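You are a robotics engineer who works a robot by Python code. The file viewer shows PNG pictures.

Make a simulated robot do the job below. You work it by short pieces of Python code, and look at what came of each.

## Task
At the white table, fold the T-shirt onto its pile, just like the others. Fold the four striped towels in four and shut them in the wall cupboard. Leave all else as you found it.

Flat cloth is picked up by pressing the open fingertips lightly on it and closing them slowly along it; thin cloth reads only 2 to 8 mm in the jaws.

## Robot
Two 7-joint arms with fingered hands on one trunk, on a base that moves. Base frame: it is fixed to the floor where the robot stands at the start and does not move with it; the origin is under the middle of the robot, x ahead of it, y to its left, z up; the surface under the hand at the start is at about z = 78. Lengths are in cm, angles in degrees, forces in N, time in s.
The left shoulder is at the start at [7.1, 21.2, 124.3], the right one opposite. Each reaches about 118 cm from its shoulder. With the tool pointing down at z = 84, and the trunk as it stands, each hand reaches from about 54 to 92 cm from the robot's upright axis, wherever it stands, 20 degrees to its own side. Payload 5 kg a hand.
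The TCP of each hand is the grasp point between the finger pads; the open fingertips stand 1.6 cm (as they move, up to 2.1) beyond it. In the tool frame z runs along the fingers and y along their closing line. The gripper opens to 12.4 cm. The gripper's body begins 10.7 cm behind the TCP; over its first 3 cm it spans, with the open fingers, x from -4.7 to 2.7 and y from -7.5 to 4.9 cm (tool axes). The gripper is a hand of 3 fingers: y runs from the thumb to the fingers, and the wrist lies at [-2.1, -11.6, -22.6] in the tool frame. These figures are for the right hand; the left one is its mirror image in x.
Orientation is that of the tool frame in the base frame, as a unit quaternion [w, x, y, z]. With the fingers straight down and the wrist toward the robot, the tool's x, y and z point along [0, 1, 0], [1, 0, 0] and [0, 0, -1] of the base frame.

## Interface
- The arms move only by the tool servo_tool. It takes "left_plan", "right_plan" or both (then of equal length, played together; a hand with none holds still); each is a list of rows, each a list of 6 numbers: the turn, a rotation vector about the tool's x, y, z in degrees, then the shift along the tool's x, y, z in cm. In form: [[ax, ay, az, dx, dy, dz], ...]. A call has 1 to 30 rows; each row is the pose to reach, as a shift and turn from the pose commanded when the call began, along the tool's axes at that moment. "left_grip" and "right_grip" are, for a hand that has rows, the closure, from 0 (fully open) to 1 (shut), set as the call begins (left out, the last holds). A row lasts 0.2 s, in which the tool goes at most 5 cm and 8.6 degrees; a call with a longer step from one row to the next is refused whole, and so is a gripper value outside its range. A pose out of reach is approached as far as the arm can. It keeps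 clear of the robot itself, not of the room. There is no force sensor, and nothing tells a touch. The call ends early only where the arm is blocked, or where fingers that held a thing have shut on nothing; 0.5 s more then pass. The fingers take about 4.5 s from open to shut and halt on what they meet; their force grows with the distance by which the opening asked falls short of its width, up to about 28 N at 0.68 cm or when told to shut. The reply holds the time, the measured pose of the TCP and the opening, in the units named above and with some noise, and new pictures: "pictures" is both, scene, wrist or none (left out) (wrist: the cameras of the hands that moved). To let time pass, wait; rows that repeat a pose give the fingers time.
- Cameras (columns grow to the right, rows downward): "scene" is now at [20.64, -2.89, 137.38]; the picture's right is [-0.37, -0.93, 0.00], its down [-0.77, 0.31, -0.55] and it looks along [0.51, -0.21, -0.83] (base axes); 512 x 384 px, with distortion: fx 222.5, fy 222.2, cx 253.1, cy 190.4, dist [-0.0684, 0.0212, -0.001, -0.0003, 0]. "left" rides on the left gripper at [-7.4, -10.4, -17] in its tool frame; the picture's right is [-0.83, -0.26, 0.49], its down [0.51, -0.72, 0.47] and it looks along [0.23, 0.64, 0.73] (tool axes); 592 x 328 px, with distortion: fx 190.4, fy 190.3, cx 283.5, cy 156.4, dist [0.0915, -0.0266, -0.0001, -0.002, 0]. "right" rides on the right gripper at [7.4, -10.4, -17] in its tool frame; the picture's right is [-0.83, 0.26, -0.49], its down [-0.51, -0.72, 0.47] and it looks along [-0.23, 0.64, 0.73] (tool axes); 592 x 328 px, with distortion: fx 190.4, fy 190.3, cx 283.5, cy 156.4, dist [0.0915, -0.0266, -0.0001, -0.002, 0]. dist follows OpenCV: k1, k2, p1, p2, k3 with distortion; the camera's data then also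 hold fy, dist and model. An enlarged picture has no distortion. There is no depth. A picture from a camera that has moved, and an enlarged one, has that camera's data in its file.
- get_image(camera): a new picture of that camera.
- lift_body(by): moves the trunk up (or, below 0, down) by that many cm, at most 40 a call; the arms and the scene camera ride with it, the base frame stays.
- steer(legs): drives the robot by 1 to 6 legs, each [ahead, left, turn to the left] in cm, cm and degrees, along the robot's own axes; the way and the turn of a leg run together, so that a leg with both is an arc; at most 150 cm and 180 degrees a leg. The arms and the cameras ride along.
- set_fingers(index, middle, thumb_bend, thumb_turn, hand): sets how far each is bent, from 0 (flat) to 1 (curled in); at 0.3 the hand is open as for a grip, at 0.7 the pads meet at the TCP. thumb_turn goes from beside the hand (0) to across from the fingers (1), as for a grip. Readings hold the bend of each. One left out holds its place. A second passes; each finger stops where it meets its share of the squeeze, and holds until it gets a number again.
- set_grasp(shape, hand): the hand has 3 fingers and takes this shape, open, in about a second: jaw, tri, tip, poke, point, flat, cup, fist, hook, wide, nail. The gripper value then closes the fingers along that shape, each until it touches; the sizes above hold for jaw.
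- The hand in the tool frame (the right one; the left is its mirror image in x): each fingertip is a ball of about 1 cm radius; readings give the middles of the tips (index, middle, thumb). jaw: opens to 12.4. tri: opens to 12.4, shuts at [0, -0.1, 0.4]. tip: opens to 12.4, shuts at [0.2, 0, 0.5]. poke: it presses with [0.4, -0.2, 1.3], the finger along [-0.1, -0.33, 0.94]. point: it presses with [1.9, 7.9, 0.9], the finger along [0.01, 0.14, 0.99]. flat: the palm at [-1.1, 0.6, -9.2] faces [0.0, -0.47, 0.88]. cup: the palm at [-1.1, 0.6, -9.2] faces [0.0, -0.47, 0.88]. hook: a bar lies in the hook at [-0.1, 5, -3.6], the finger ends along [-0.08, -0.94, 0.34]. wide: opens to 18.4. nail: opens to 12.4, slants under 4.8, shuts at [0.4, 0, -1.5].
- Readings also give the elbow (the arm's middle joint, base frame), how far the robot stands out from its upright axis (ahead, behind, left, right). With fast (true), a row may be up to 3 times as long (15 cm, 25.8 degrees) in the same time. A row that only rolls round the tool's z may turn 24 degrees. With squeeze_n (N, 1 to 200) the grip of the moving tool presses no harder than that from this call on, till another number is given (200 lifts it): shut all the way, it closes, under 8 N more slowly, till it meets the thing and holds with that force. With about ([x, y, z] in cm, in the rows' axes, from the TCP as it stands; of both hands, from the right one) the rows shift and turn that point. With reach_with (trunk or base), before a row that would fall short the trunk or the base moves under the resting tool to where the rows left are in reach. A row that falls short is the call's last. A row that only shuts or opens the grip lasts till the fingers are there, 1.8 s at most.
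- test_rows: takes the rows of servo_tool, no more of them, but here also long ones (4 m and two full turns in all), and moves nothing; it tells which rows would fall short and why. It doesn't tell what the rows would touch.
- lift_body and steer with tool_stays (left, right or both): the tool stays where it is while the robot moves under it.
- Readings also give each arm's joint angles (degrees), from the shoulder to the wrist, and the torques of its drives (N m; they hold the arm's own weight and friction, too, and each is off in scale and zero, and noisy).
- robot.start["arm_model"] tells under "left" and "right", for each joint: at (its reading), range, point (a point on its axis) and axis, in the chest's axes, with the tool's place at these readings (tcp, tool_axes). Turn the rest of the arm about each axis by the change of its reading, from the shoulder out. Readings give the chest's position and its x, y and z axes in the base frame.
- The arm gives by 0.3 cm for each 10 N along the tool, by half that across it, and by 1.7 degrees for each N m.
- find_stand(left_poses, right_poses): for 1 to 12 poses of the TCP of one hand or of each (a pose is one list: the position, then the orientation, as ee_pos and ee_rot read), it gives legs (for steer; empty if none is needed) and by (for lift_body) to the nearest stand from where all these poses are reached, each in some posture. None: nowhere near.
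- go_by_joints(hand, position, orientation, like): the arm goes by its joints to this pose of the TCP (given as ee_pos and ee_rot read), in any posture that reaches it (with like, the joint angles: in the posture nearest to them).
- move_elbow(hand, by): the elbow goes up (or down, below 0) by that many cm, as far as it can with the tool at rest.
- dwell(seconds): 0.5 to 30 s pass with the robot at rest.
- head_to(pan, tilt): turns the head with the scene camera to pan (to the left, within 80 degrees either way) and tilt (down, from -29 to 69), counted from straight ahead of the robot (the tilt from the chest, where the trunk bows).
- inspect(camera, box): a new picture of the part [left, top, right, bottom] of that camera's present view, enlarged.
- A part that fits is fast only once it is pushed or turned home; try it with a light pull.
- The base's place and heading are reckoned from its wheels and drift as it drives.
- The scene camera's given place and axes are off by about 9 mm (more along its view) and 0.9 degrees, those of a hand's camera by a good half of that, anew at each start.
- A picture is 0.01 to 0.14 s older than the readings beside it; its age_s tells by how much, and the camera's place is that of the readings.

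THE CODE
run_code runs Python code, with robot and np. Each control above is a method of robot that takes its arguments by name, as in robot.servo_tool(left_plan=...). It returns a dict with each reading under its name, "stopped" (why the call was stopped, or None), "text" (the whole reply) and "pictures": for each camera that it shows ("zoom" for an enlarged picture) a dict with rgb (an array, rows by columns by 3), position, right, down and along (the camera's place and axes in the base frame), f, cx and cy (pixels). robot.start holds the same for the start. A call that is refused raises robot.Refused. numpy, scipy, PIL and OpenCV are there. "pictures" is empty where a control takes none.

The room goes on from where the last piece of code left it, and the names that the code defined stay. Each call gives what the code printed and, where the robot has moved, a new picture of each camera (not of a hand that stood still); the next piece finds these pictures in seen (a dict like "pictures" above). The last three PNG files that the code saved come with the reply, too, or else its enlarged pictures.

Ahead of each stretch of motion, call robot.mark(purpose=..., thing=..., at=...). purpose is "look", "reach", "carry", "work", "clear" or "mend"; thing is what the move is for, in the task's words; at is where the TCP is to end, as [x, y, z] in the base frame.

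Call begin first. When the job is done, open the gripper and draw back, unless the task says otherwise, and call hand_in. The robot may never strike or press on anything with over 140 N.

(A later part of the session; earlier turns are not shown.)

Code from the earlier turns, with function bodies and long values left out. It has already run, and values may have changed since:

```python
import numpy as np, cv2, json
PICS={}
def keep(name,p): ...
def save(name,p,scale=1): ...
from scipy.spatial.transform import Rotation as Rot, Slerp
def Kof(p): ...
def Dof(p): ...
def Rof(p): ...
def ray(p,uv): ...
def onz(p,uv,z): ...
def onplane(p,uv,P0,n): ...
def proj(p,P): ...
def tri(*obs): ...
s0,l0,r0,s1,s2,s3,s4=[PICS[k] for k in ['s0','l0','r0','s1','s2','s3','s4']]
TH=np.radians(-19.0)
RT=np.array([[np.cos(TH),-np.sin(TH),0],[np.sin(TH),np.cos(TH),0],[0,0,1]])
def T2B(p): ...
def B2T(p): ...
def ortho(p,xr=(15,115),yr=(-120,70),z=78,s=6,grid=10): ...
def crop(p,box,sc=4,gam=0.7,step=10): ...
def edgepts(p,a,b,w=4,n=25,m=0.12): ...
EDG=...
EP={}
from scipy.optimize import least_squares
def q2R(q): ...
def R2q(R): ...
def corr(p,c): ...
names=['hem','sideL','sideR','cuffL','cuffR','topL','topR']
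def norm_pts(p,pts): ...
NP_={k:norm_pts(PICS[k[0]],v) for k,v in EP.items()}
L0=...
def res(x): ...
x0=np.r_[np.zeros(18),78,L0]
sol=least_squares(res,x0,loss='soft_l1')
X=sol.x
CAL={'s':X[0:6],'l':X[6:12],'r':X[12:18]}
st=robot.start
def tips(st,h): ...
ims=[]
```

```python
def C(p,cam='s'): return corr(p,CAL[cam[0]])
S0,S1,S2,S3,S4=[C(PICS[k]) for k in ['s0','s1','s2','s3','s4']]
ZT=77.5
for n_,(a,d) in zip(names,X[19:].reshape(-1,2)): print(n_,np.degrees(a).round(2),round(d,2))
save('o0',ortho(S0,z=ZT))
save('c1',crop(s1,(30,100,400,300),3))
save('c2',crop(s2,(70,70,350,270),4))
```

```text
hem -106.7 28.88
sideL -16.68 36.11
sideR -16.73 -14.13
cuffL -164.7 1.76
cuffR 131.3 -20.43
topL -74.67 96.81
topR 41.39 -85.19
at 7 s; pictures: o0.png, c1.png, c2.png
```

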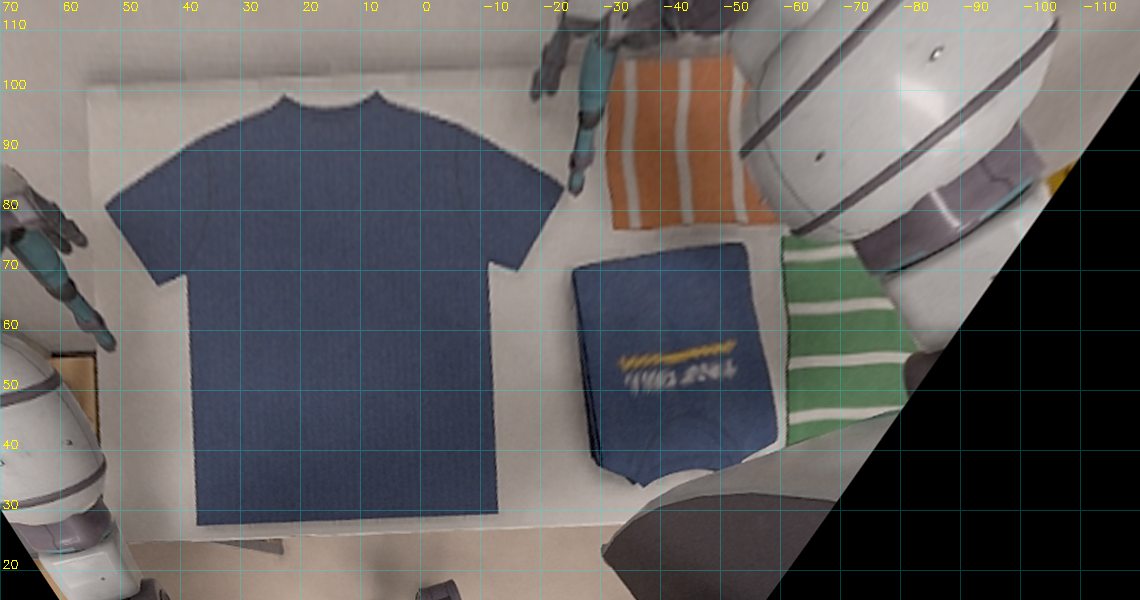

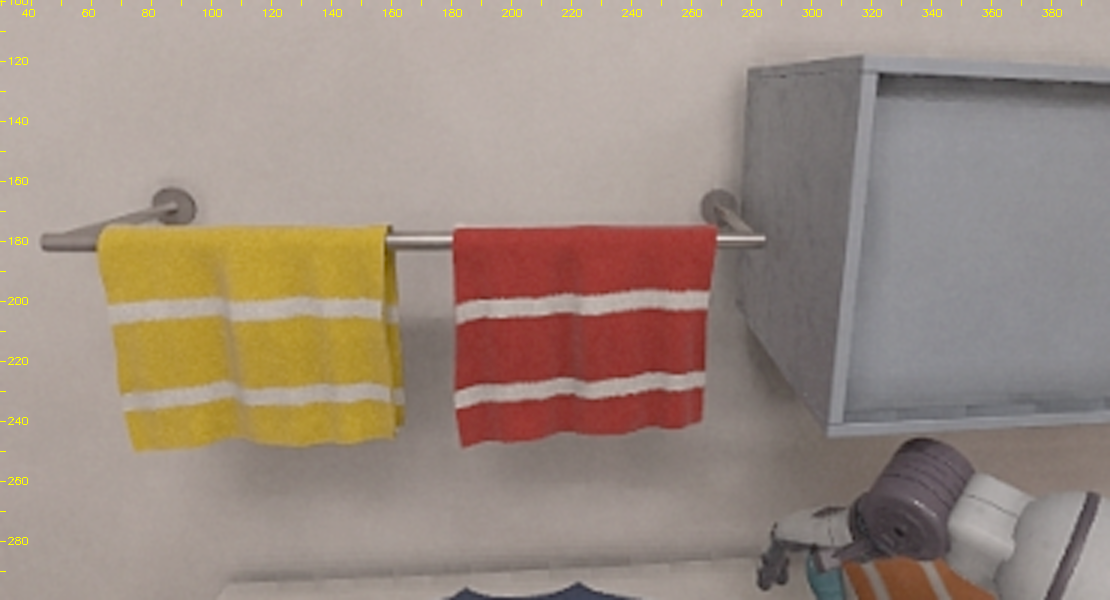

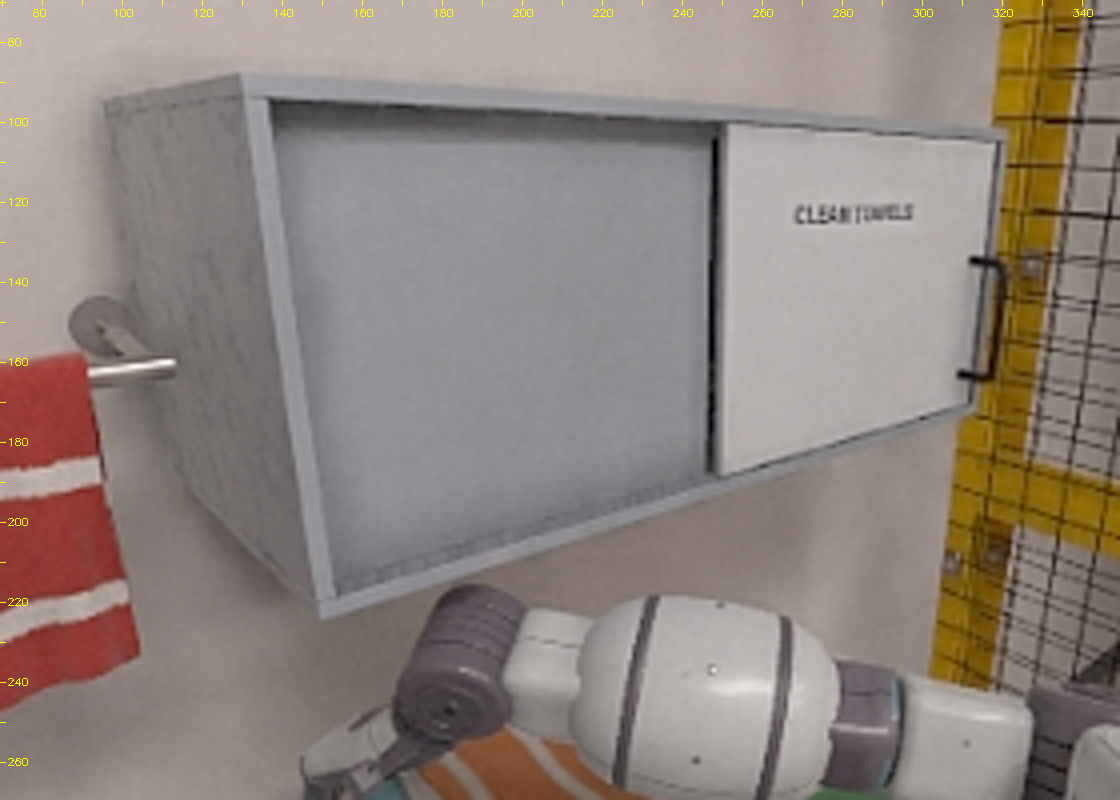

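```python
TH=np.radians(-16.7)
RT=np.array([[np.cos(TH),-np.sin(TH),0],[np.sin(TH),np.cos(TH),0],[0,0,1]])
def triT(*o):
    P,e=tri(*o); return B2T(P).round(1),e
def onX(p,uv,x): return B2T(onplane(p,uv,T2B([x,0,0]),RT[:,0]))
def onY(p,uv,y): return B2T(onplane(p,uv,T2B([0,y,0]),RT[:,1]))
def onZ(p,uv,z): return B2T(onz(p,uv,z))
print('cup bl',triT((S0,(335.5,47)),(S1,(305.5,245)),(S2,(149.3,224)),(S3,(60.5,106))))
print('cup tl',triT((S1,(316.5,118)),(S2,(129.5,87.5))))
print('cup tl back',triT((S1,(279,122.5)),(S2,(95.5,95))))
print('door bl',triT((S0,(486,39)),(S1,(422,233)),(S2,(251,188)),(S3,(175,47))))
print('cup br',triT((S2,(313,172.5)),(S3,(248,23.5))))
print('rail r end',triT((S1,(284,180)),(S2,(113,161))))
print('rail l end',triT((S1,(44,180)),(S4,(407,64))))
print('mount l',triT((S1,(87.5,168.5)),(S4,(451,59.5))))
print('mount r',triT((S1,(269,169)),(S2,(94,151))))
print('red bl',triT((S0,(195,55)),(S1,(183.5,248.5))))
print('red br',triT((S0,(286,47)),(S1,(263,240)),(S2,(104,233))))
print('yel bl',triT((S0,(80,59)),(S1,(74.5,249.5)),(S4,(392,141))))
save('o0',ortho(S0,z=ZT))
save('c0',crop(s0,(30,0,512,130),2.5))
save('c3',crop(s3,(0,0,280,200),4))
```

```text
cup bl (array([ 68.8, -17.9, 116.9]), [0.12, 0.02, 0.12, 0.07])
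cup tl (array([ 70.6, -18.4, 147.1]), [0.03, 0.03])
cup tl back (array([105.1, -18.2, 147. ]), [0.05, 0.05])
door bl (array([ 69.1, -51.4, 118.4]), [0.07, 0.11, 0.1, 0.18])
cup br (array([ 72.5, -95.8, 115.2]), [0.16, 0.16])
rail r end (array([ 85.6, -16. , 129.7]), [0.02, 0.02])
rail l end (array([ 85.6,  51.5, 129.8]), [0.06, 0.06])
mount l (array([ 99.2,  47.5, 130.8]), [0.1, 0.1])
mount r (array([ 98.8, -13.9, 130.8]), [0.03, 0.03])
red bl (array([ 82.9,  14.4, 109.3]), [0.08, 0.08])
red br (array([ 84.2, -10.2, 110.5]), [0.29, 0.14, 0.15])
yel bl (array([ 81.8,  44.7, 110.3]), [0.16, 0.13, 0.1])
at 7 s; pictures: o0.png, c0.png, c3.png
```

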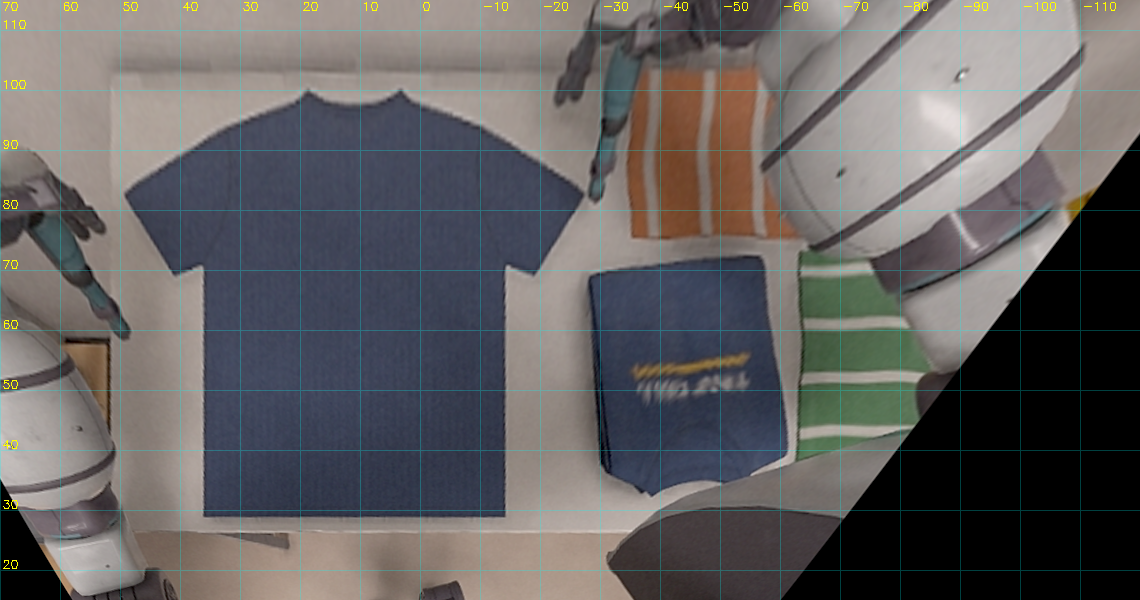

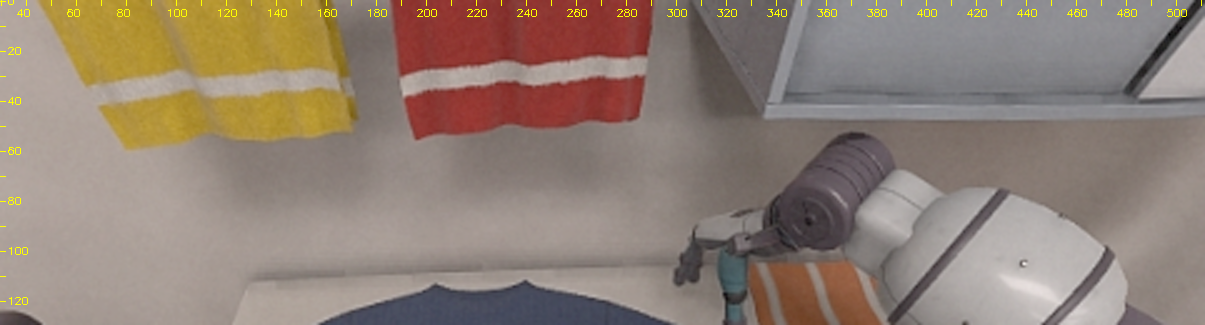

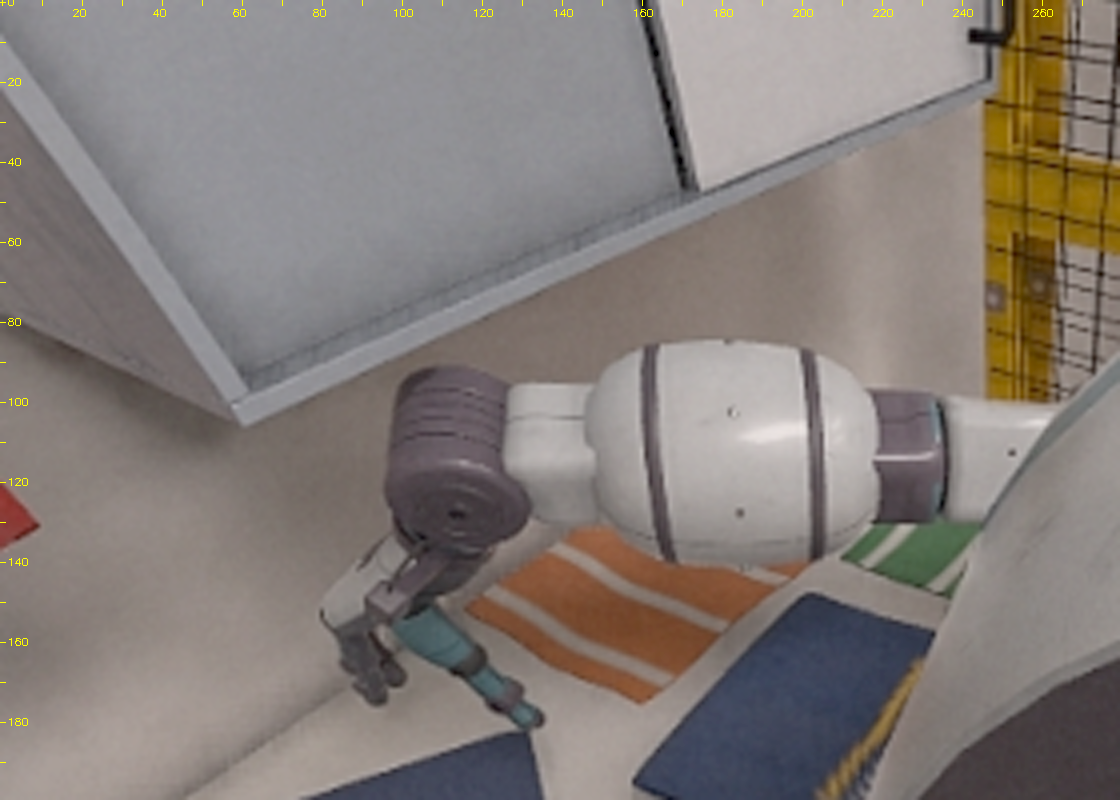

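```python
robot.mark(purpose='look',thing='white table',at=[70.45,-44.54,87.47])
r=robot.head_to(pan=-8,tilt=69); keep('s5',r['pictures']['scene']); save('s5',crop(PICS['s5'],(0,0,512,384),2,step=20))
ST=r
AM=robot.start['arm_model']
def rodr(a,t):
    K=np.array([[0,-a[2],a[1]],[a[2],0,-a[0]],[-a[1],a[0],0]]); return np.eye(3)+np.sin(t)*K+(1-np.cos(t))*K@K
MOD={}
for h in ('left','right'):
    m=AM[h]; ax=np.array(m['axis']); ax/=np.linalg.norm(ax,axis=1)[:,None]
    U,_,Vt=np.linalg.svd(np.array(m['tool_axes']).T)
    MOD[h]=dict(at=np.array(m['at']),ax=ax,pt=np.array(m['point']),tcp=np.array(m['tcp']),R=U@Vt,lim=np.array(m['range']))
def fk(h,q):
    m=MOD[h]; R=np.eye(3); t=np.zeros(3); P=[];A=[]
    for i in range(7):
        P.append(R@m['pt'][i]+t); A.append(R@m['ax'][i])
        Ri=rodr(m['ax'][i],np.radians(q[i]-m['at'][i])); ti=m['pt'][i]-Ri@m['pt'][i]
        t=R@ti+t; R=R@Ri
    return R@m['tcp']+t,R@m['R'],np.array(P),np.array(A)
def chest(st):
    U,_,Vt=np.linalg.svd(np.array(st['chest axes']).T); return np.array(st['chest position']),U@Vt
cp,cR=chest(ST)
for h in ('left','right'):
    p,R,P,A=fk(h,ST[h+'_joint angles']); print(h,cp+cR@p,R2q(cR@R)); print(B2T(cp+P@cR.T))
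    p,R,P,A=fk(h,np.zeros(7)); print(p,R,P,A,sep='\n')
```

```text
left [69.11 23.8  89.47] [0.0026243646988693948, 0.7090217414766784, 0.7051802952354795, 0.0014261959569024372]
[[  3.11  14.28 124.3 ]
 [  0.7   22.3  124.3 ]
 [  3.6   28.55 111.7 ]
 [ 13.75  43.65  83.36]
 [ 26.14  44.06  91.03]
 [ 47.51  41.44 111.95]
 [ 50.72  42.37 107.58]]
[  -2.33   19.04 -116.97]
[[ 0.   0.8 -0.6]
 [ 1.  -0.   0. ]
 [ 0.  -0.6 -0.8]]
[[  2.    12.79   0.  ]
 [  2.    21.17   0.  ]
 [  2.    21.18 -14.36]
 [  5.59  21.17 -47.84]
 [  2.    21.18 -61.97]
 [  2.    21.18 -91.99]
 [  2.    21.18 -97.49]]
[[ 0. -1.  0.]
 [ 1.  0. -0.]
 [ 0. -0.  1.]
 [-0. -1. -0.]
 [ 0. -0.  1.]
 [-0. -1. -0.]
 [ 0. -0.  1.]]
right [ 70.45 -44.54  87.5 ] [0.0036264827865531515, 0.7044365999637877, 0.7097545650932188, 0.002093462059236074]
[[ 10.47 -10.23 124.3 ]
 [ 12.87 -18.25 124.3 ]
 [ 18.72 -29.97 118.42]
 [ 35.59 -55.72 104.76]
 [ 48.15 -48.34 105.49]
 [ 69.65 -27.87 109.96]
 [ 72.86 -26.89 105.6 ]]
[  -2.33  -19.05 -116.98]
[[ 0.   0.8 -0.6]
 [ 1.  -0.   0. ]
 [-0.  -0.6 -0.8]]
[[  2.   -12.8    0.  ]
 [  2.   -21.17   0.  ]
 [  2.   -21.17 -14.36]
 [  5.59 -21.18 -47.84]
 [  2.   -21.18 -61.98]
 [  1.99 -21.18 -92.  ]
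 [  2.   -21.18 -97.5 ]]
[[ 0. -1.  0.]
 [-1.  0.  0.]
 [-0. -0. -1.]
 [ 0. -1.  0.]
 [-0. -0. -1.]
 [-0. -1.  0.]
 [-0. -0. -1.]]
at 8 s; pictures: scene, s5.png
```

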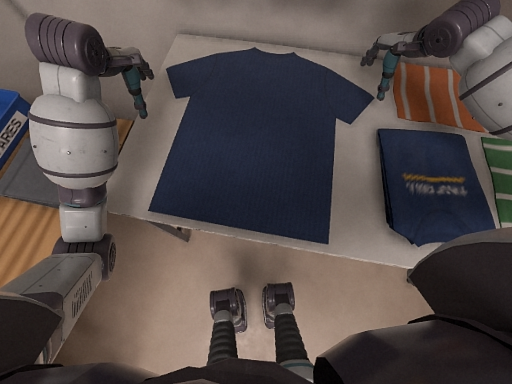

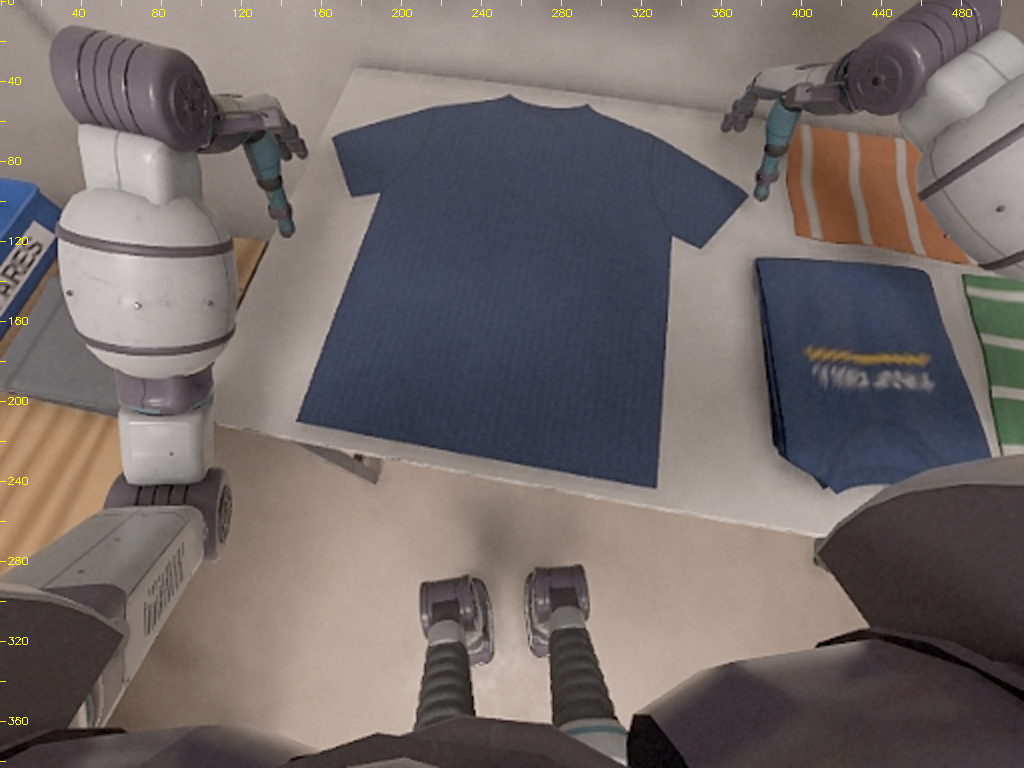

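```python
r=robot.inspect(camera='scene',box=[365,115,512,255]); keep('zp',r['pictures']['zoom']); save('zp',crop(PICS['zp'],(0,0,512,384),2,gam=0.55,step=20))
print(PICS['zp']['rgb'].shape)
r=robot.inspect(camera='scene',box=[372,180,442,255]); keep('zp2',r['pictures']['zoom']); save('zp2',crop(PICS['zp2'],(0,0,512,384),2,gam=0.5,step=20))
save('op',ortho(C(PICS['zp']),xr=(25,80),yr=(-70,-20),z=80.5,s=14,grid=5))
```

```text
(384, 512, 3)
at 8 s; pictures: zp.png, zp2.png, op.png
```

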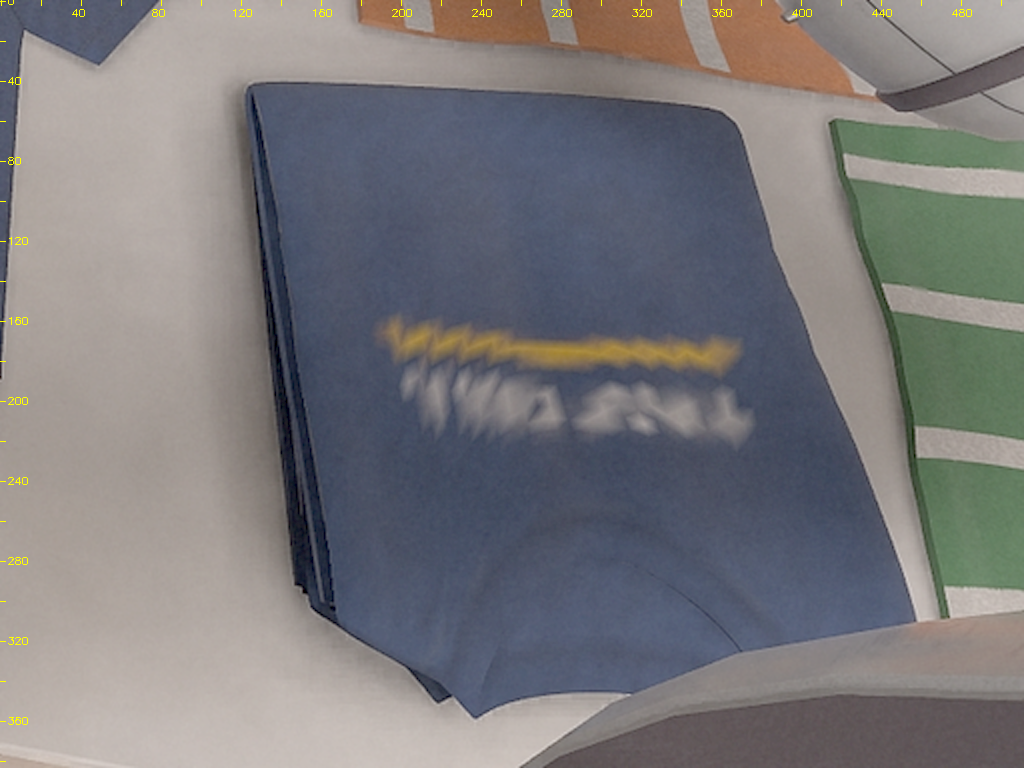

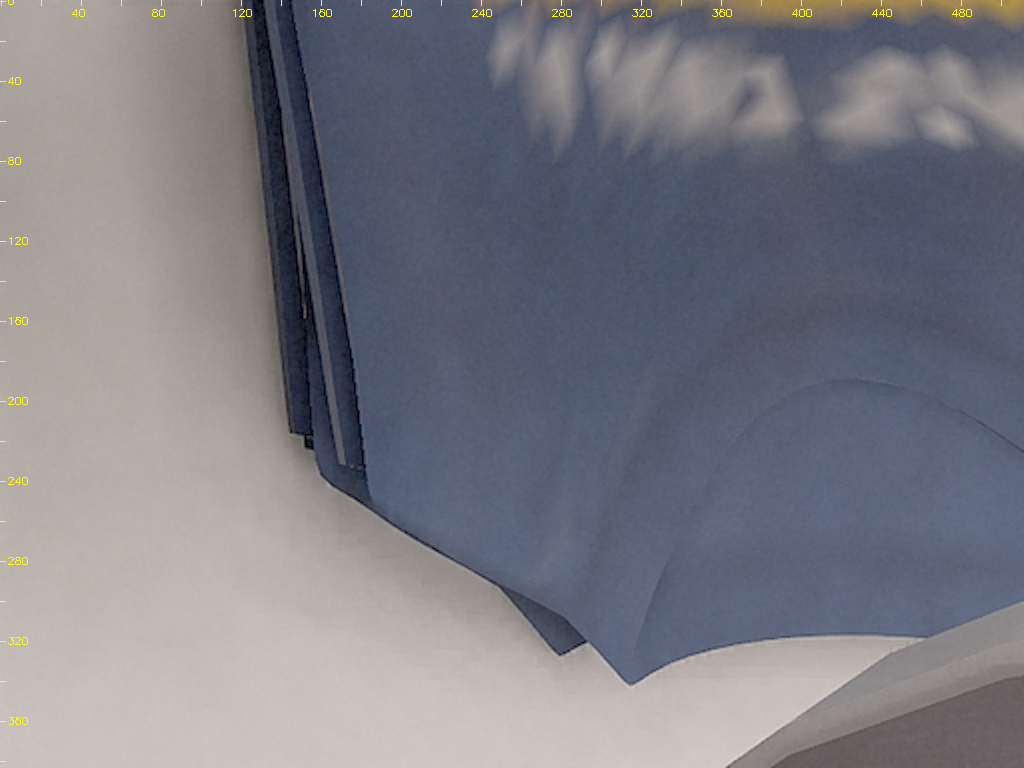

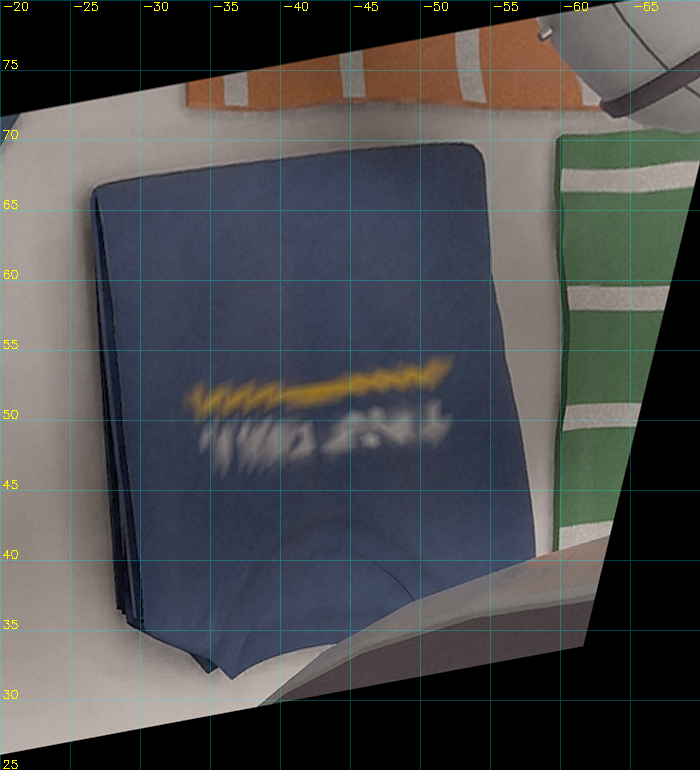

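```python
Z0={}
for h in ('left','right'):
    p,R,P,A=fk(h,np.zeros(7)); Z0[h]=dict(p=p,R=R,S=P[1],E=P[3],W=P[5],wt=R.T@(P[5]-p))
def Ry(t): return rodr([0,1,0],t)
def Rx(t): return rodr([1,0,0],t)
def Rz(t): return rodr([0,0,1],t)
SW=np.radians(np.arange(-60,171,3.0))
def iks(h,p,R,sw=SW):
    """p,R in chest frame -> q (n,7), elbow (n,3), margin (n)"""
    z=Z0[h]; sg=1 if h=='left' else -1
    W=p+R@z['wt']; S=z['S']; d=W-S; L=np.linalg.norm(d)
    a=z['E']-S; b=z['W']-z['E']; la=np.linalg.norm(a); lb=np.linalg.norm(b)
    c=(L*L-la*la-lb*lb)/(2*la*lb)
    if abs(c)>1: return None
    off=np.arctan2(a[0],-a[2])-np.arctan2(b[0],-b[2])
    q4=np.arccos(c)+off
    R4=Ry(-q4); w0=a+R4@b; u0=w0/np.linalg.norm(w0); e0=a-u0*(a@u0); e0/=np.linalg.norm(e0); F0=np.stack([u0,e0,np.cross(u0,e0)],1)
    u=d/L; ref=np.array([0.45,0,-0.89]); dn=ref-u*(ref@u); dn/=np.linalg.norm(dn); out=sg*np.cross(u,dn)
    e=np.cos(sw)[:,None]*dn+np.sin(sw)[:,None]*out
    F=np.stack([np.broadcast_to(u,e.shape),e,np.cross(u,e)],2); Rs=F@F0.T
    ang=Rot.from_matrix(Rs).as_euler('YXZ')
    lim=MOD[h]['lim']; best=None
    Rw=np.transpose(Rs@R4,(0,2,1))@(R@z['R'].T); aw=Rot.from_matrix(Rw).as_euler('ZYZ')
    wrap=lambda x:(x+np.pi)%(2*np.pi)-np.pi
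    outq=[]
    for alt in (0,1):
        A=ang if not alt else np.stack([wrap(ang[:,0]+np.pi),wrap(np.pi-ang[:,1]),wrap(ang[:,2]+np.pi)],1)
        q=np.stack([-A[:,0],sg*A[:,1],sg*A[:,2],np.full(len(A),q4),sg*aw[:,0],-aw[:,1],sg*aw[:,2]],1)
        outq.append(np.degrees(q))
    mg=[np.minimum(q-lim[:,0],lim[:,1]-q).min(1) for q in outq]
    q=np.where((mg[0]>=mg[1]-1e-9)[:,None]|(mg[1]<0)[:,None],outq[0],outq[1])
    return q,S+Rs@a,np.minimum(q-lim[:,0],lim[:,1]-q).min(1),W
def RD(yaw=0,lean=0,roll=0):
    """tool down, in table axes; yaw: heading of thumb->fingers; lean>0: fingertips swing forward (wrist goes back); roll>0: fingertips swing to the left"""
    R0=np.array([[0,1,0],[1,0,0],[0,0,-1.]]).T
    return Rz(np.radians(yaw))@Ry(-np.radians(lean))@Rx(np.radians(roll))@R0
CH=dict(p=cp.copy()-np.array([-0.22,-0.53,0]),R=cR.copy())
def chestT(stand,ch=None):
    ch=ch or CH; Rb=Rz(np.radians(stand[2])); return np.array([stand[0],stand[1],0])+Rb@ch['p'],Rb@ch['R']
def reach(h,p,R,stand,ch=None,zmin=92,verbose=False):
    c,Rc=chestT(stand,ch); o=iks(h,Rc.T@(np.array(p,float)-c),Rc.T@R)
    if o is None: return -99,None,None
    q,E,m,W=o; sg=1 if h=='left' else -1
    ET=c+E@Rc.T; m=np.minimum(m,(ET[:,2]-zmin)*2); m=np.minimum(m,np.where(E[:,0]<25,(sg*E[:,1]-24)*2,99))
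    i=m.argmax(); return round(float(m[i]),0),q[i].round(0),ET[i].round(0)
for h in ('left','right'):
    p=B2T(ST[h+'_ee_pos']); R=RT.T@q2R(ST[h+'_ee_rot']); c,Rc=chestT((*B2T([-0.22,-0.53,0])[:2],16.8))
    q,E,m,W=iks(h,Rc.T@(p-c),Rc.T@R); i=np.linalg.norm(c+E@Rc.T-B2T(ST[h+'_elbow']),axis=1).argmin(); print(h,np.degrees(SW[i]),q[i],ST[h+'_joint angles'])
stand=(0,0,16.7)
for h,p in [('left',(31,35,79.5)),('left',(31,14,80)),('right',(31,35,79.5)),('right',(31,14,80)),('left',(31,-13,79.5)),('right',(31,-13,79.5)),('left',(82,47,79.5)),('right',(82,47,79.5)),('right',(82,-25,79.5)),('left',(95,23,79.5)),('right',(95,-1,79.5))]:
    print(h,p,[(y,reach(h,p,RD(y),stand)[0]) for y in (-135,-90,-60,-30,0,30,60,90,135)])
t=robot.test_rows(left_plan=[[0,0,0,0,-10,5],[0,0,0,0,-20,5],[0,0,0,0,-30,5]]); print(t)
```

```text
left 24.000000000000004 [ 47.01  21.82  -8.36 120.27  18.51 -98.6   17.67] [46.8, 21.0, -7.6, 120.4, 17.9, -98.9, 16.8]
right 69.0 [ 46.77  63.29 -20.41 109.01  49.55 -65.87  28.4 ] [47.7, 64.0, -21.9, 109.0, 49.8, -65.2, 29.0]
left (31, 35, 79.5) [(-135, 20.0), (-90, 15.0), (-60, 8.0), (-30, 2.0), (0, -4.0), (30, -7.0), (60, -5.0), (90, 1.0), (135, 11.0)]
left (31, 14, 80) [(-135, 14.0), (-90, 5.0), (-60, -2.0), (-30, -7.0), (0, -8.0), (30, -5.0), (60, 1.0), (90, 8.0), (135, 16.0)]
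right (31, 35, 79.5) [(-135, 17.0), (-90, 8.0), (-60, 6.0), (-30, 1.0), (0, 11.0), (30, 20.0), (60, 19.0), (90, 22.0), (135, 33.0)]
right (31, 14, 80) [(-135, 25.0), (-90, 22.0), (-60, 17.0), (-30, 8.0), (0, 2.0), (30, -2.0), (60, -3.0), (90, 1.0), (135, 11.0)]
left (31, -13, 79.5) [(-135, 27.0), (-90, 15.0), (-60, 10.0), (-30, 9.0), (0, 9.0), (30, 3.0), (60, -0.0), (90, 2.0), (135, 9.0)]
right (31, -13, 79.5) [(-135, 1.0), (-90, -5.0), (-60, -10.0), (-30, -14.0), (0, -16.0), (30, -15.0), (60, -11.0), (90, -6.0), (135, 0.0)]
left (82, 47, 79.5) [(-135, -99), (-90, -99), (-60, 41.0), (-30, 48.0), (0, 47.0), (30, 46.0), (60, 42.0), (90, 31.0), (135, 18.0)]
right (82, 47, 79.5) [(-135, -99), (-90, -99), (-60, -99), (-30, -99), (0, 15.0), (30, 22.0), (60, 24.0), (90, 15.0), (135, -99)]
right (82, -25, 79.5) [(-135, 8.0), (-90, 23.0), (-60, 31.0), (-30, 40.0), (0, 40.0), (30, 46.0), (60, 52.0), (90, 44.0), (135, 30.0)]
left (95, 23, 79.5) [(-135, -99), (-90, -99), (-60, -99), (-30, 32.0), (0, 34.0), (30, 29.0), (60, 18.0), (90, -99), (135, -99)]
right (95, -1, 79.5) [(-135, -99), (-90, 24.0), (-60, 32.0), (-30, 42.0), (0, 47.0), (30, 48.0), (60, 48.0), (90, 41.0), (135, -99)]
{'stopped': None, 'text': 'left hand would fall short: row 3 (row 3: joint 4 at its end (1 is at the shoulder); short by 10.1 cm and 0.0 degrees; the last pose is in reach with the trunk moved by 10.0 cm; with reach_with the robot looks for a place from which the rows are in reach)\nleft fingertips at the last pose, as now bent (base frame): [[46.2, 23.0, 83.9], [46.2, 25.5, 83.8], [31.9, 24.0, 84.1]]', 'left hand would fall short': 'row 3 (row 3: joint 4 at its end (1 is at the shoulder); short by 10.1 cm and 0.0 degrees; the last pose is in reach with the trunk moved by 10.0 cm; with reach_with the robot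 looks for a place from which the rows are in reach)', 'left fingertips at the last pose, as now bent (base frame)': [[46.2, 23.0, 83.9], [46.2, 25.5, 83.8], [31.9, 24.0, 84.1]], 'pictures': {}}
at 8 s; pictures: scene
```

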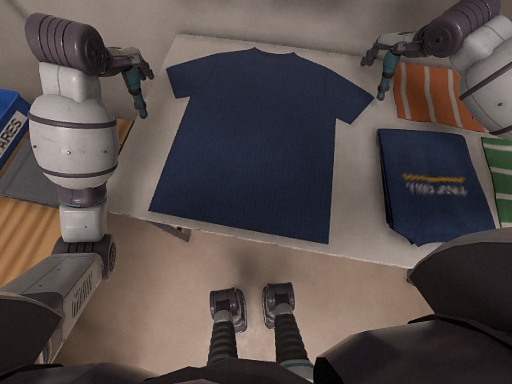

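```python
def show(r):
    s=f"t={r['t']} stopped={r['stopped']} base={r['robot x, y, heading']} chest={r['chest position']} bow={np.degrees(np.arcsin(-r['chest axes'][0][2])):.1f} travel={r['trunk travel left (down, up)']}"
    for h in ('left','right'):
        s+=f"\n {h}: T{B2T(r[h+'_ee_pos'])} w={r[h+'_width']} elbowT{B2T(r[h+'_elbow']).round(0)} q={r[h+'_joint angles']} tq={r[h+'_joint torques']}"
    print(s)
robot.mark(purpose='reach',thing='T-shirt',at=[69.12,23.82,89.41])
r=robot.lift_body(by=12,tool_stays='both'); ST=r; show(r); print(r['stands out'])
```

```text
t=10.8 stopped=None base=[-0.22, -0.53, 0.1] chest=[-1.06, -0.01, 137.68] bow=8.3 travel=[-55.7, 0.6]
 left: T[59.31 42.66 89.2 ] w=12.36 elbowT[ 7. 40. 95.] q=[25.6, 19.8, -11.5, 104.1, 14.7, -80.4, 15.3] tq=[26.76, 11.75, 7.81, 18.61, -0.31, 1.06, 0.26]
 right: T[ 80.23 -22.43  87.29] w=12.36 elbowT[ 32. -52. 112.] q=[33.8, 54.7, -32.8, 92.3, 43.8, -54.5, 24.7] tq=[25.7, 24.28, 17.04, 9.64, 0.07, 0.9, -0.12]
[80.0, 26.0, 45.0, 68.0]
at 11 s; pictures: scene
```

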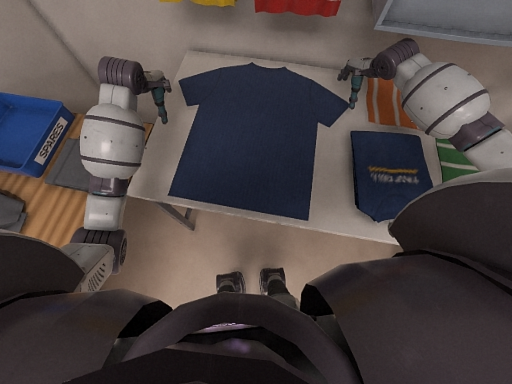

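```python
def setCH(st):
    cp,cR=chest(st); b=st['robot x, y, heading']; Rb=Rz(np.radians(b[2]))
    return dict(p=Rb.T@(cp-np.array([b[0],b[1],0])),R=Rb.T@cR)
def standT(st):
    b=st['robot x, y, heading']; p=B2T([b[0],b[1],0]); return (p[0],p[1],b[2]-np.degrees(TH))
CH_START=CH; CH=setCH(ST); CH_TOP=CH
pts=[('right',(31,35,79.5)),('right',(31,14,80)),('left',(82,47,79.5)),('left',(82,2,80)),('left',(31,-13,79.5)),('left',(31,8,79.5)),('right',(82,-25,79.5)),('right',(82,20,79.5)),('left',(95,23,79.5)),('right',(95,-1,79.5)),('left',(33,23,80.5)),('right',(33,-1,80.5))]
for stand in [standT(ST),(0,11,0),(5,11,0)]:
  print(stand)
  for h,p in pts:
    print(' ',h,p,[(y,reach(h,p,RD(y),stand)[0]) for y in (-90,-60,-30,0,30,60,90)])
```

```text
(np.float64(-0.058419873345621945), np.float64(-0.5708652366349536), np.float64(16.8))
  right (31, 35, 79.5) [(-90, 8.0), (-60, -3.0), (-30, 10.0), (0, 16.0), (30, 28.0), (60, 35.0), (90, 38.0)]
  right (31, 14, 80) [(-90, 22.0), (-60, 12.0), (-30, 4.0), (0, 15.0), (30, 15.0), (60, 15.0), (90, 19.0)]
  left (82, 47, 79.5) [(-90, -99), (-60, -99), (-30, -99), (0, 41.0), (30, 46.0), (60, 39.0), (90, -99)]
  left (82, 2, 80) [(-90, -99), (-60, 18.0), (-30, 25.0), (0, 23.0), (30, 17.0), (60, 3.0), (90, -99)]
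  left (31, -13, 79.5) [(-90, 31.0), (-60, 25.0), (-30, 23.0), (0, 20.0), (30, 11.0), (60, 0.0), (90, 6.0)]
  left (31, 8, 79.5) [(-90, 24.0), (-60, 17.0), (-30, 13.0), (0, 12.0), (30, 14.0), (60, 5.0), (90, 12.0)]
  right (82, -25, 79.5) [(-90, 29.0), (-60, 39.0), (-30, 52.0), (0, 60.0), (30, 61.0), (60, 55.0), (90, 48.0)]
  right (82, 20, 79.5) [(-90, -99), (-60, 20.0), (-30, 33.0), (0, 41.0), (30, 45.0), (60, 45.0), (90, 35.0)]
  left (95, 23, 79.5) [(-90, -99), (-60, -99), (-30, -99), (0, -99), (30, -99), (60, -99), (90, -99)]
  right (95, -1, 79.5) [(-90, -99), (-60, 13.0), (-30, 43.0), (0, 50.0), (30, 45.0), (60, 21.0), (90, -99)]
  left (33, 23, 80.5) [(-90, 28.0), (-60, 21.0), (-30, 15.0), (0, 11.0), (30, 12.0), (60, 14.0), (90, 4.0)]
  right (33, -1, 80.5) [(-90, 21.0), (-60, 11.0), (-30, 5.0), (0, 7.0), (30, 6.0), (60, 8.0), (90, 13.0)]
(0, 11, 0)
  right (31, 35, 79.5) [(-90, 7.0), (-60, -3.0), (-30, 9.0), (0, 17.0), (30, 29.0), (60, 28.0), (90, 33.0)]
  right (31, 14, 80) [(-90, 20.0), (-60, 8.0), (-30, 9.0), (0, 13.0), (30, 11.0), (60, 14.0), (90, 19.0)]
  left (82, 47, 79.5) [(-90, -99), (-60, 40.0), (-30, 57.0), (0, 57.0), (30, 55.0), (60, 44.0), (90, 35.0)]
  left (82, 2, 80) [(-90, 16.0), (-60, 34.0), (-30, 36.0), (0, 33.0), (30, 25.0), (60, 13.0), (90, -99)]
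  left (31, -13, 79.5) [(-90, 34.0), (-60, 29.0), (-30, 30.0), (0, 16.0), (30, 9.0), (60, -3.0), (90, 6.0)]
  left (31, 8, 79.5) [(-90, 20.0), (-60, 15.0), (-30, 12.0), (0, 14.0), (30, 8.0), (60, 8.0), (90, 19.0)]
  right (82, -25, 79.5) [(-90, 35.0), (-60, 44.0), (-30, 56.0), (0, 58.0), (30, 57.0), (60, 39.0), (90, -99)]
  right (82, 20, 79.5) [(-90, -99), (-60, 14.0), (-30, 26.0), (0, 33.0), (30, 37.0), (60, 34.0), (90, 15.0)]
  left (95, 23, 79.5) [(-90, -99), (-60, -99), (-30, 16.0), (0, 33.0), (30, 26.0), (60, -99), (90, -99)]
  right (95, -1, 79.5) [(-90, -99), (-60, -99), (-30, 27.0), (0, 34.0), (30, 16.0), (60, -99), (90, -99)]
  left (33, 23, 80.5) [(-90, 18.0), (-60, 12.0), (-30, 8.0), (0, 7.0), (30, 10.0), (60, 3.0), (90, 16.0)]
  right (33, -1, 80.5) [(-90, 15.0), (-60, 3.0), (-30, 9.0), (0, 7.0), (30, 8.0), (60, 12.0), (90, 18.0)]
(5, 11, 0)
  right (31, 35, 79.5) [(-90, 6.0), (-60, 0.0), (-30, 6.0), (0, 12.0), (30, 26.0), (60, 25.0), (90, 29.0)]
  right (31, 14, 80) [(-90, 19.0), (-60, 11.0), (-30, 4.0), (0, 11.0), (30, 8.0), (60, 10.0), (90, 14.0)]
  left (82, 47, 79.5) [(-90, 35.0), (-60, 52.0), (-30, 59.0), (0, 58.0), (30, 56.0), (60, 42.0), (90, 32.0)]
  left (82, 2, 80) [(-90, 33.0), (-60, 39.0), (-30, 40.0), (0, 36.0), (30, 29.0), (60, 20.0), (90, 5.0)]
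  left (31, -13, 79.5) [(-90, 30.0), (-60, 26.0), (-30, 26.0), (0, 13.0), (30, 6.0), (60, -0.0), (90, 5.0)]
  left (31, 8, 79.5) [(-90, 15.0), (-60, 11.0), (-30, 9.0), (0, 12.0), (30, 4.0), (60, 11.0), (90, 19.0)]
  right (82, -25, 79.5) [(-90, 33.0), (-60, 42.0), (-30, 57.0), (0, 58.0), (30, 59.0), (60, 52.0), (90, 34.0)]
  right (82, 20, 79.5) [(-90, 7.0), (-60, 21.0), (-30, 30.0), (0, 37.0), (30, 41.0), (60, 40.0), (90, 33.0)]
  left (95, 23, 79.5) [(-90, -99), (-60, 16.0), (-30, 44.0), (0, 44.0), (30, 38.0), (60, 26.0), (90, -99)]
  right (95, -1, 79.5) [(-90, -99), (-60, 27.0), (-30, 39.0), (0, 44.0), (30, 44.0), (60, 15.0), (90, -99)]
  left (33, 23, 80.5) [(-90, 13.0), (-60, 8.0), (-30, 5.0), (0, 4.0), (30, 6.0), (60, 6.0), (90, 16.0)]
  right (33, -1, 80.5) [(-90, 16.0), (-60, 5.0), (-30, 6.0), (0, 4.0), (30, 5.0), (60, 8.0), (90, 13.0)]
at 11 s; pictures: none, as the robot has not moved
```

```python
HH=('left','right')
CMD={}
def sync(r,hands=HH):
    global ST,CH
    ST=r; CH=setCH(r)
    for h in hands: CMD[h]=(np.array(r[h+'_ee_pos'],float),q2R(r[h+'_ee_rot']))
def leg_to(x,y,hd):
    s=standT(ST); th=np.radians(hd-s[2]); d=Rz(-np.radians(s[2]))@np.array([x-s[0],y-s[1],0])
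    k=1 if abs(th)<1e-4 else (th/2)/np.sin(th/2)
    d=Rz(-th/2)@d*k
    return [float(d[0]),float(d[1]),float(np.degrees(th))]
sync(ST)
robot.mark(purpose='reach',thing='T-shirt',at=[float(v) for v in T2B([69,35,89])])
lg=leg_to(0,11,0); print(lg)
r=robot.steer(legs=[lg]); sync(r); show(r); print(standT(r))
r=robot.head_to(pan=0,tilt=46); sync(r)
p=keep('s6',r['pictures']['scene']); save('o6',ortho(C(p),z=ZT))
```

```text
[1.7543781609786342, 11.479280761266832, -16.8]
t=12.6 stopped=None base=[2.92, 11.02, -17.0] chest=[2.09, 11.15, 137.7] bow=8.2 travel=[-55.7, 0.6]
 left: T[69.09 34.99 89.44] w=12.36 elbowT[18. 48. 95.] q=[25.7, 19.8, -11.4, 104.1, 14.6, -80.5, 15.3] tq=[25.79, 11.13, 7.6, 18.74, -0.24, 1.13, 0.32]
 right: T[ 70.21 -33.46  87.4 ] w=12.36 elbowT[ 16. -48. 112.] q=[33.9, 54.7, -32.7, 92.3, 43.8, -54.4, 24.7] tq=[25.82, 23.65, 16.4, 9.39, 0.06, 0.79, -0.08]
(np.float64(-0.369871243795506), np.float64(11.394296611156529), np.float64(-0.3000000000000007))
at 14 s; pictures: scene, right, left, o6.png
```

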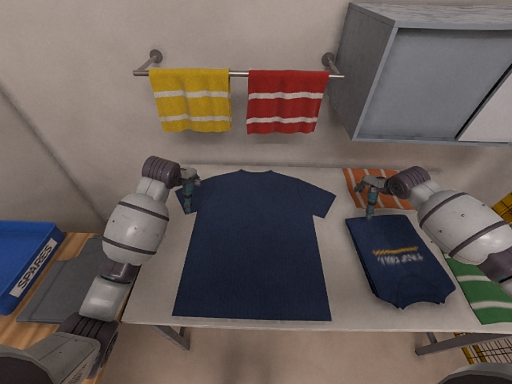

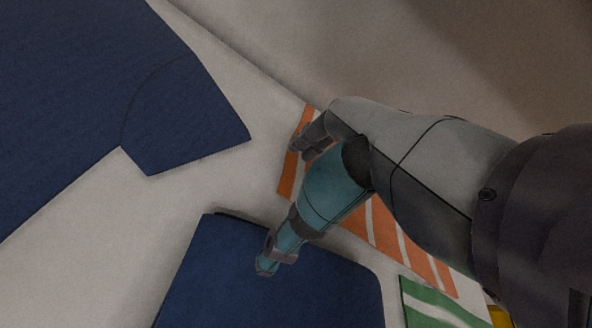

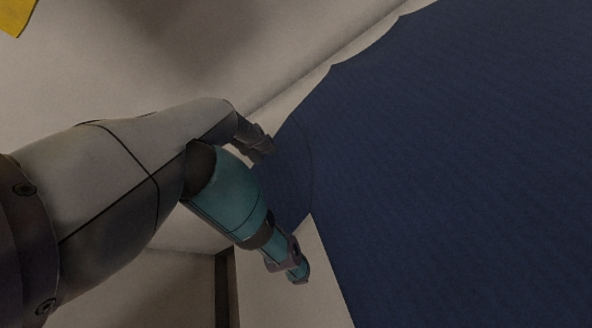

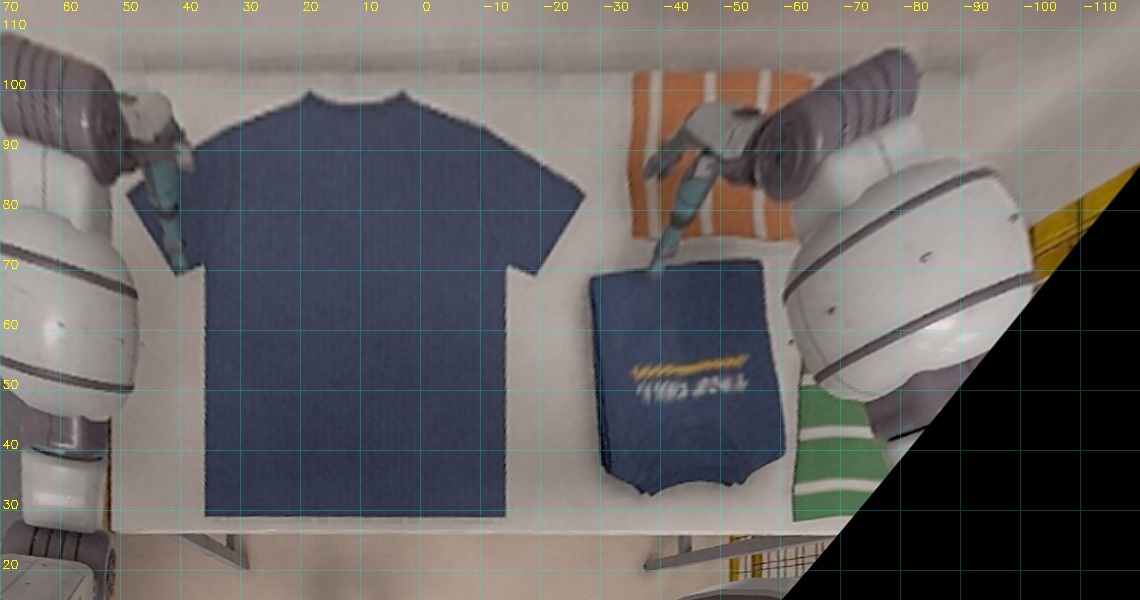

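```python
from scipy.interpolate import PchipInterpolator, CubicSpline
from scipy.spatial.transform import RotationSpline
TOFF=np.zeros(3)
def T2B(p): return np.array(p,float)@RT.T+TOFF
def B2T(p): return (np.array(p,float)-TOFF)@RT
def cur(h): return B2T(CMD[h][0]),RT.T@CMD[h][1]
def ang(A,B): return np.degrees(np.linalg.norm(Rot.from_matrix(A.T@B).as_rotvec()))
def dense(wps,v,w):
    P=np.array([x[0] for x in wps],float); Rs=[x[1] for x in wps]
    c=[max(np.linalg.norm(P[i+1]-P[i])/v,ang(Rs[i],Rs[i+1])/w,1e-3) for i in range(len(P)-1)]
    return P,Rs,np.array(c)
def plan(W,v=4.0,w=7.0,nmin=2,together=False,start=None):
    """W: hand -> waypoints (table axes). returns hand -> list of poses, one per row"""
    D={h:dense([(start[h] if start else cur(h))]+list(W[h]),v,w) for h in W}
    if together:
        c=np.max([D[h][2] for h in D],0); D={h:(D[h][0],D[h][1],c) for h in D}
    n=max(nmin,int(np.ceil(max(D[h][2].sum() for h in D)))+1)
    while True:
        u=np.arange(n+1)/n; a=min(0.5,1.5/n)
        vv=1/(1-a); s=np.where(u<a,vv*u*u/(2*a),np.where(u>1-a,1-vv*(1-u)**2/(2*a),vv*(u-a/2)))
        out={};ok=True
        for h,(P,Rs,c) in D.items():
            t=np.r_[0,np.cumsum(c)]/c.sum()
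            pp=(PchipInterpolator(t,P)(s) if len(P)>2 else P[0]+s[:,None]*(P[1]-P[0])); rr=Slerp(t,Rot.from_matrix(Rs))(np.clip(s,0,t[-1])).as_matrix()
            if np.linalg.norm(np.diff(pp,axis=0),axis=1).max()>min(4.9,v*1.25) or max(ang(rr[i],rr[i+1]) for i in range(n))>min(8.4,w*1.25): ok=False
            out[h]=list(zip(pp[1:],rr[1:]))
        if ok: return out
        n+=1
def torows(h,poses):
    p0,R0=CMD[h]
    return [[float(x) for x in np.r_[np.degrees(Rot.from_matrix(R0.T@RT@R).as_rotvec()),R0.T@(T2B(p)-p0)]] for p,R in poses]
def test(pl):
    n=len(next(iter(pl.values()))); idx=np.unique(np.linspace(0,n-1,min(n,30)).round().astype(int))
    t=robot.test_rows(**{h+'_plan':torows(h,[pl[h][i] for i in idx]) for h in pl}); print(n,'rows;',t['text']); return t
LOG=[]
def run(pl,grip=None,pictures=None,quiet=False,**kw):
    n=len(next(iter(pl.values()))); k=0; nc=int(np.ceil(n/30)); step=int(np.ceil(n/nc))
    while k<n:
        a={h+'_plan':torows(h,pl[h][k:k+step]) for h in pl}
        if grip and k==0: a.update({h+'_grip':float(g) for h,g in grip.items()})
        if pictures and k+step>=n: a['pictures']=pictures
        r=robot.servo_tool(**a,**kw); LOG.append({x:y for x,y in r.items() if x!='pictures'})
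        bad=r['stopped'] is not None
        for h in pl:
            p,R=pl[h][min(k+step,n)-1]; CMD[h]=(T2B(p),RT@R)
            if np.linalg.norm(CMD[h][0]-r[h+'_ee_pos'])>1.5: bad=True
        sync(r,[h for h in pl] if bad else [])
        if bad: print('!! PROBLEM:',r['text']); raise RuntimeError('move fell short')
        k+=step
    if not quiet: show(r)
    return r
def G(w): return float(np.clip(1-w/12.4,0,1))
def mark(purpose,thing,at): robot.mark(purpose=purpose,thing=thing,at=[round(float(x),1) for x in T2B(at)])
def fing(r,hands=HH):
    for h in hands:
        tp=B2T(tips(r,h)); print(f" {h} err={(B2T(r[h+'_ee_pos'])-cur(h)[0])} w={r[h+'_width']} bend={r[h+'_bend']} tipz={tp[:,2]} tool={r[h+'_fingertips']}")
gL=np.array([81.6,44.8]); gR=np.array([33.3,34.2])
pl=plan({'left':[((78,42,87),RD(-13)),((*gL,80.6),RD(-13))],
         'right':[((50,-8,90),RD(10)),((35,28,87),RD(0)),((*gR,80.6),RD(0))]})
test(pl)
for p,R in pl['right'][::3]: print(p,reach('right',p,R,standT(ST)))
```

```text
22 rows; every row is in reach
left fingertips at the last pose, as now bent (base frame): [[96.7, 15.1, 80.2], [97.9, 17.3, 80.1], [84.7, 23.0, 80.4]]
right fingertips at the last pose, as now bent (base frame): [[48.8, 22.0, 80.2], [48.2, 19.6, 80.1], [34.9, 25.3, 80.4]]
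[ 69.3  -32.37  87.6 ] (50.0, array([ 43.,  61., -49.,  94.,  46., -49.,  34.]), array([ 17., -50., 118.]))
[ 61.33 -23.84  89.01] (33.0, array([ 21.,  53., -24., 111.,  36., -63.,  30.]), array([ 11., -47., 109.]))
[ 54.11 -14.54  89.83] (20.0, array([ 13.,  44., -19., 124.,  27., -74.,  29.]), array([  7., -42., 102.]))
[48.15 -4.61 89.97] (12.0, array([ 12.,  37., -26., 132.,  16., -82.,  34.]), array([  6., -37.,  98.]))
[42.88  6.61 89.56] (9.0, array([ 20.,  33., -48., 135.,   3., -92.,  51.]), array([ 11., -33.,  97.]))
[38.37 18.05 88.59] (13.0, array([  54.,   27.,  -91.,  131.,    8., -102.,   90.]), array([ 32., -28., 106.]))
[34.95 28.16 86.96] (21.0, array([  90.,   -1., -125.,  123.,   36.,  -93.,  137.]), array([ 48.,  -6., 128.]))
[33.3 34.2 80.6] (19.0, array([  76.,   -4., -121.,  111.,   28.,  -96.,  129.]), array([ 44.,  -3., 118.]))
at 14 s; pictures: scene
```

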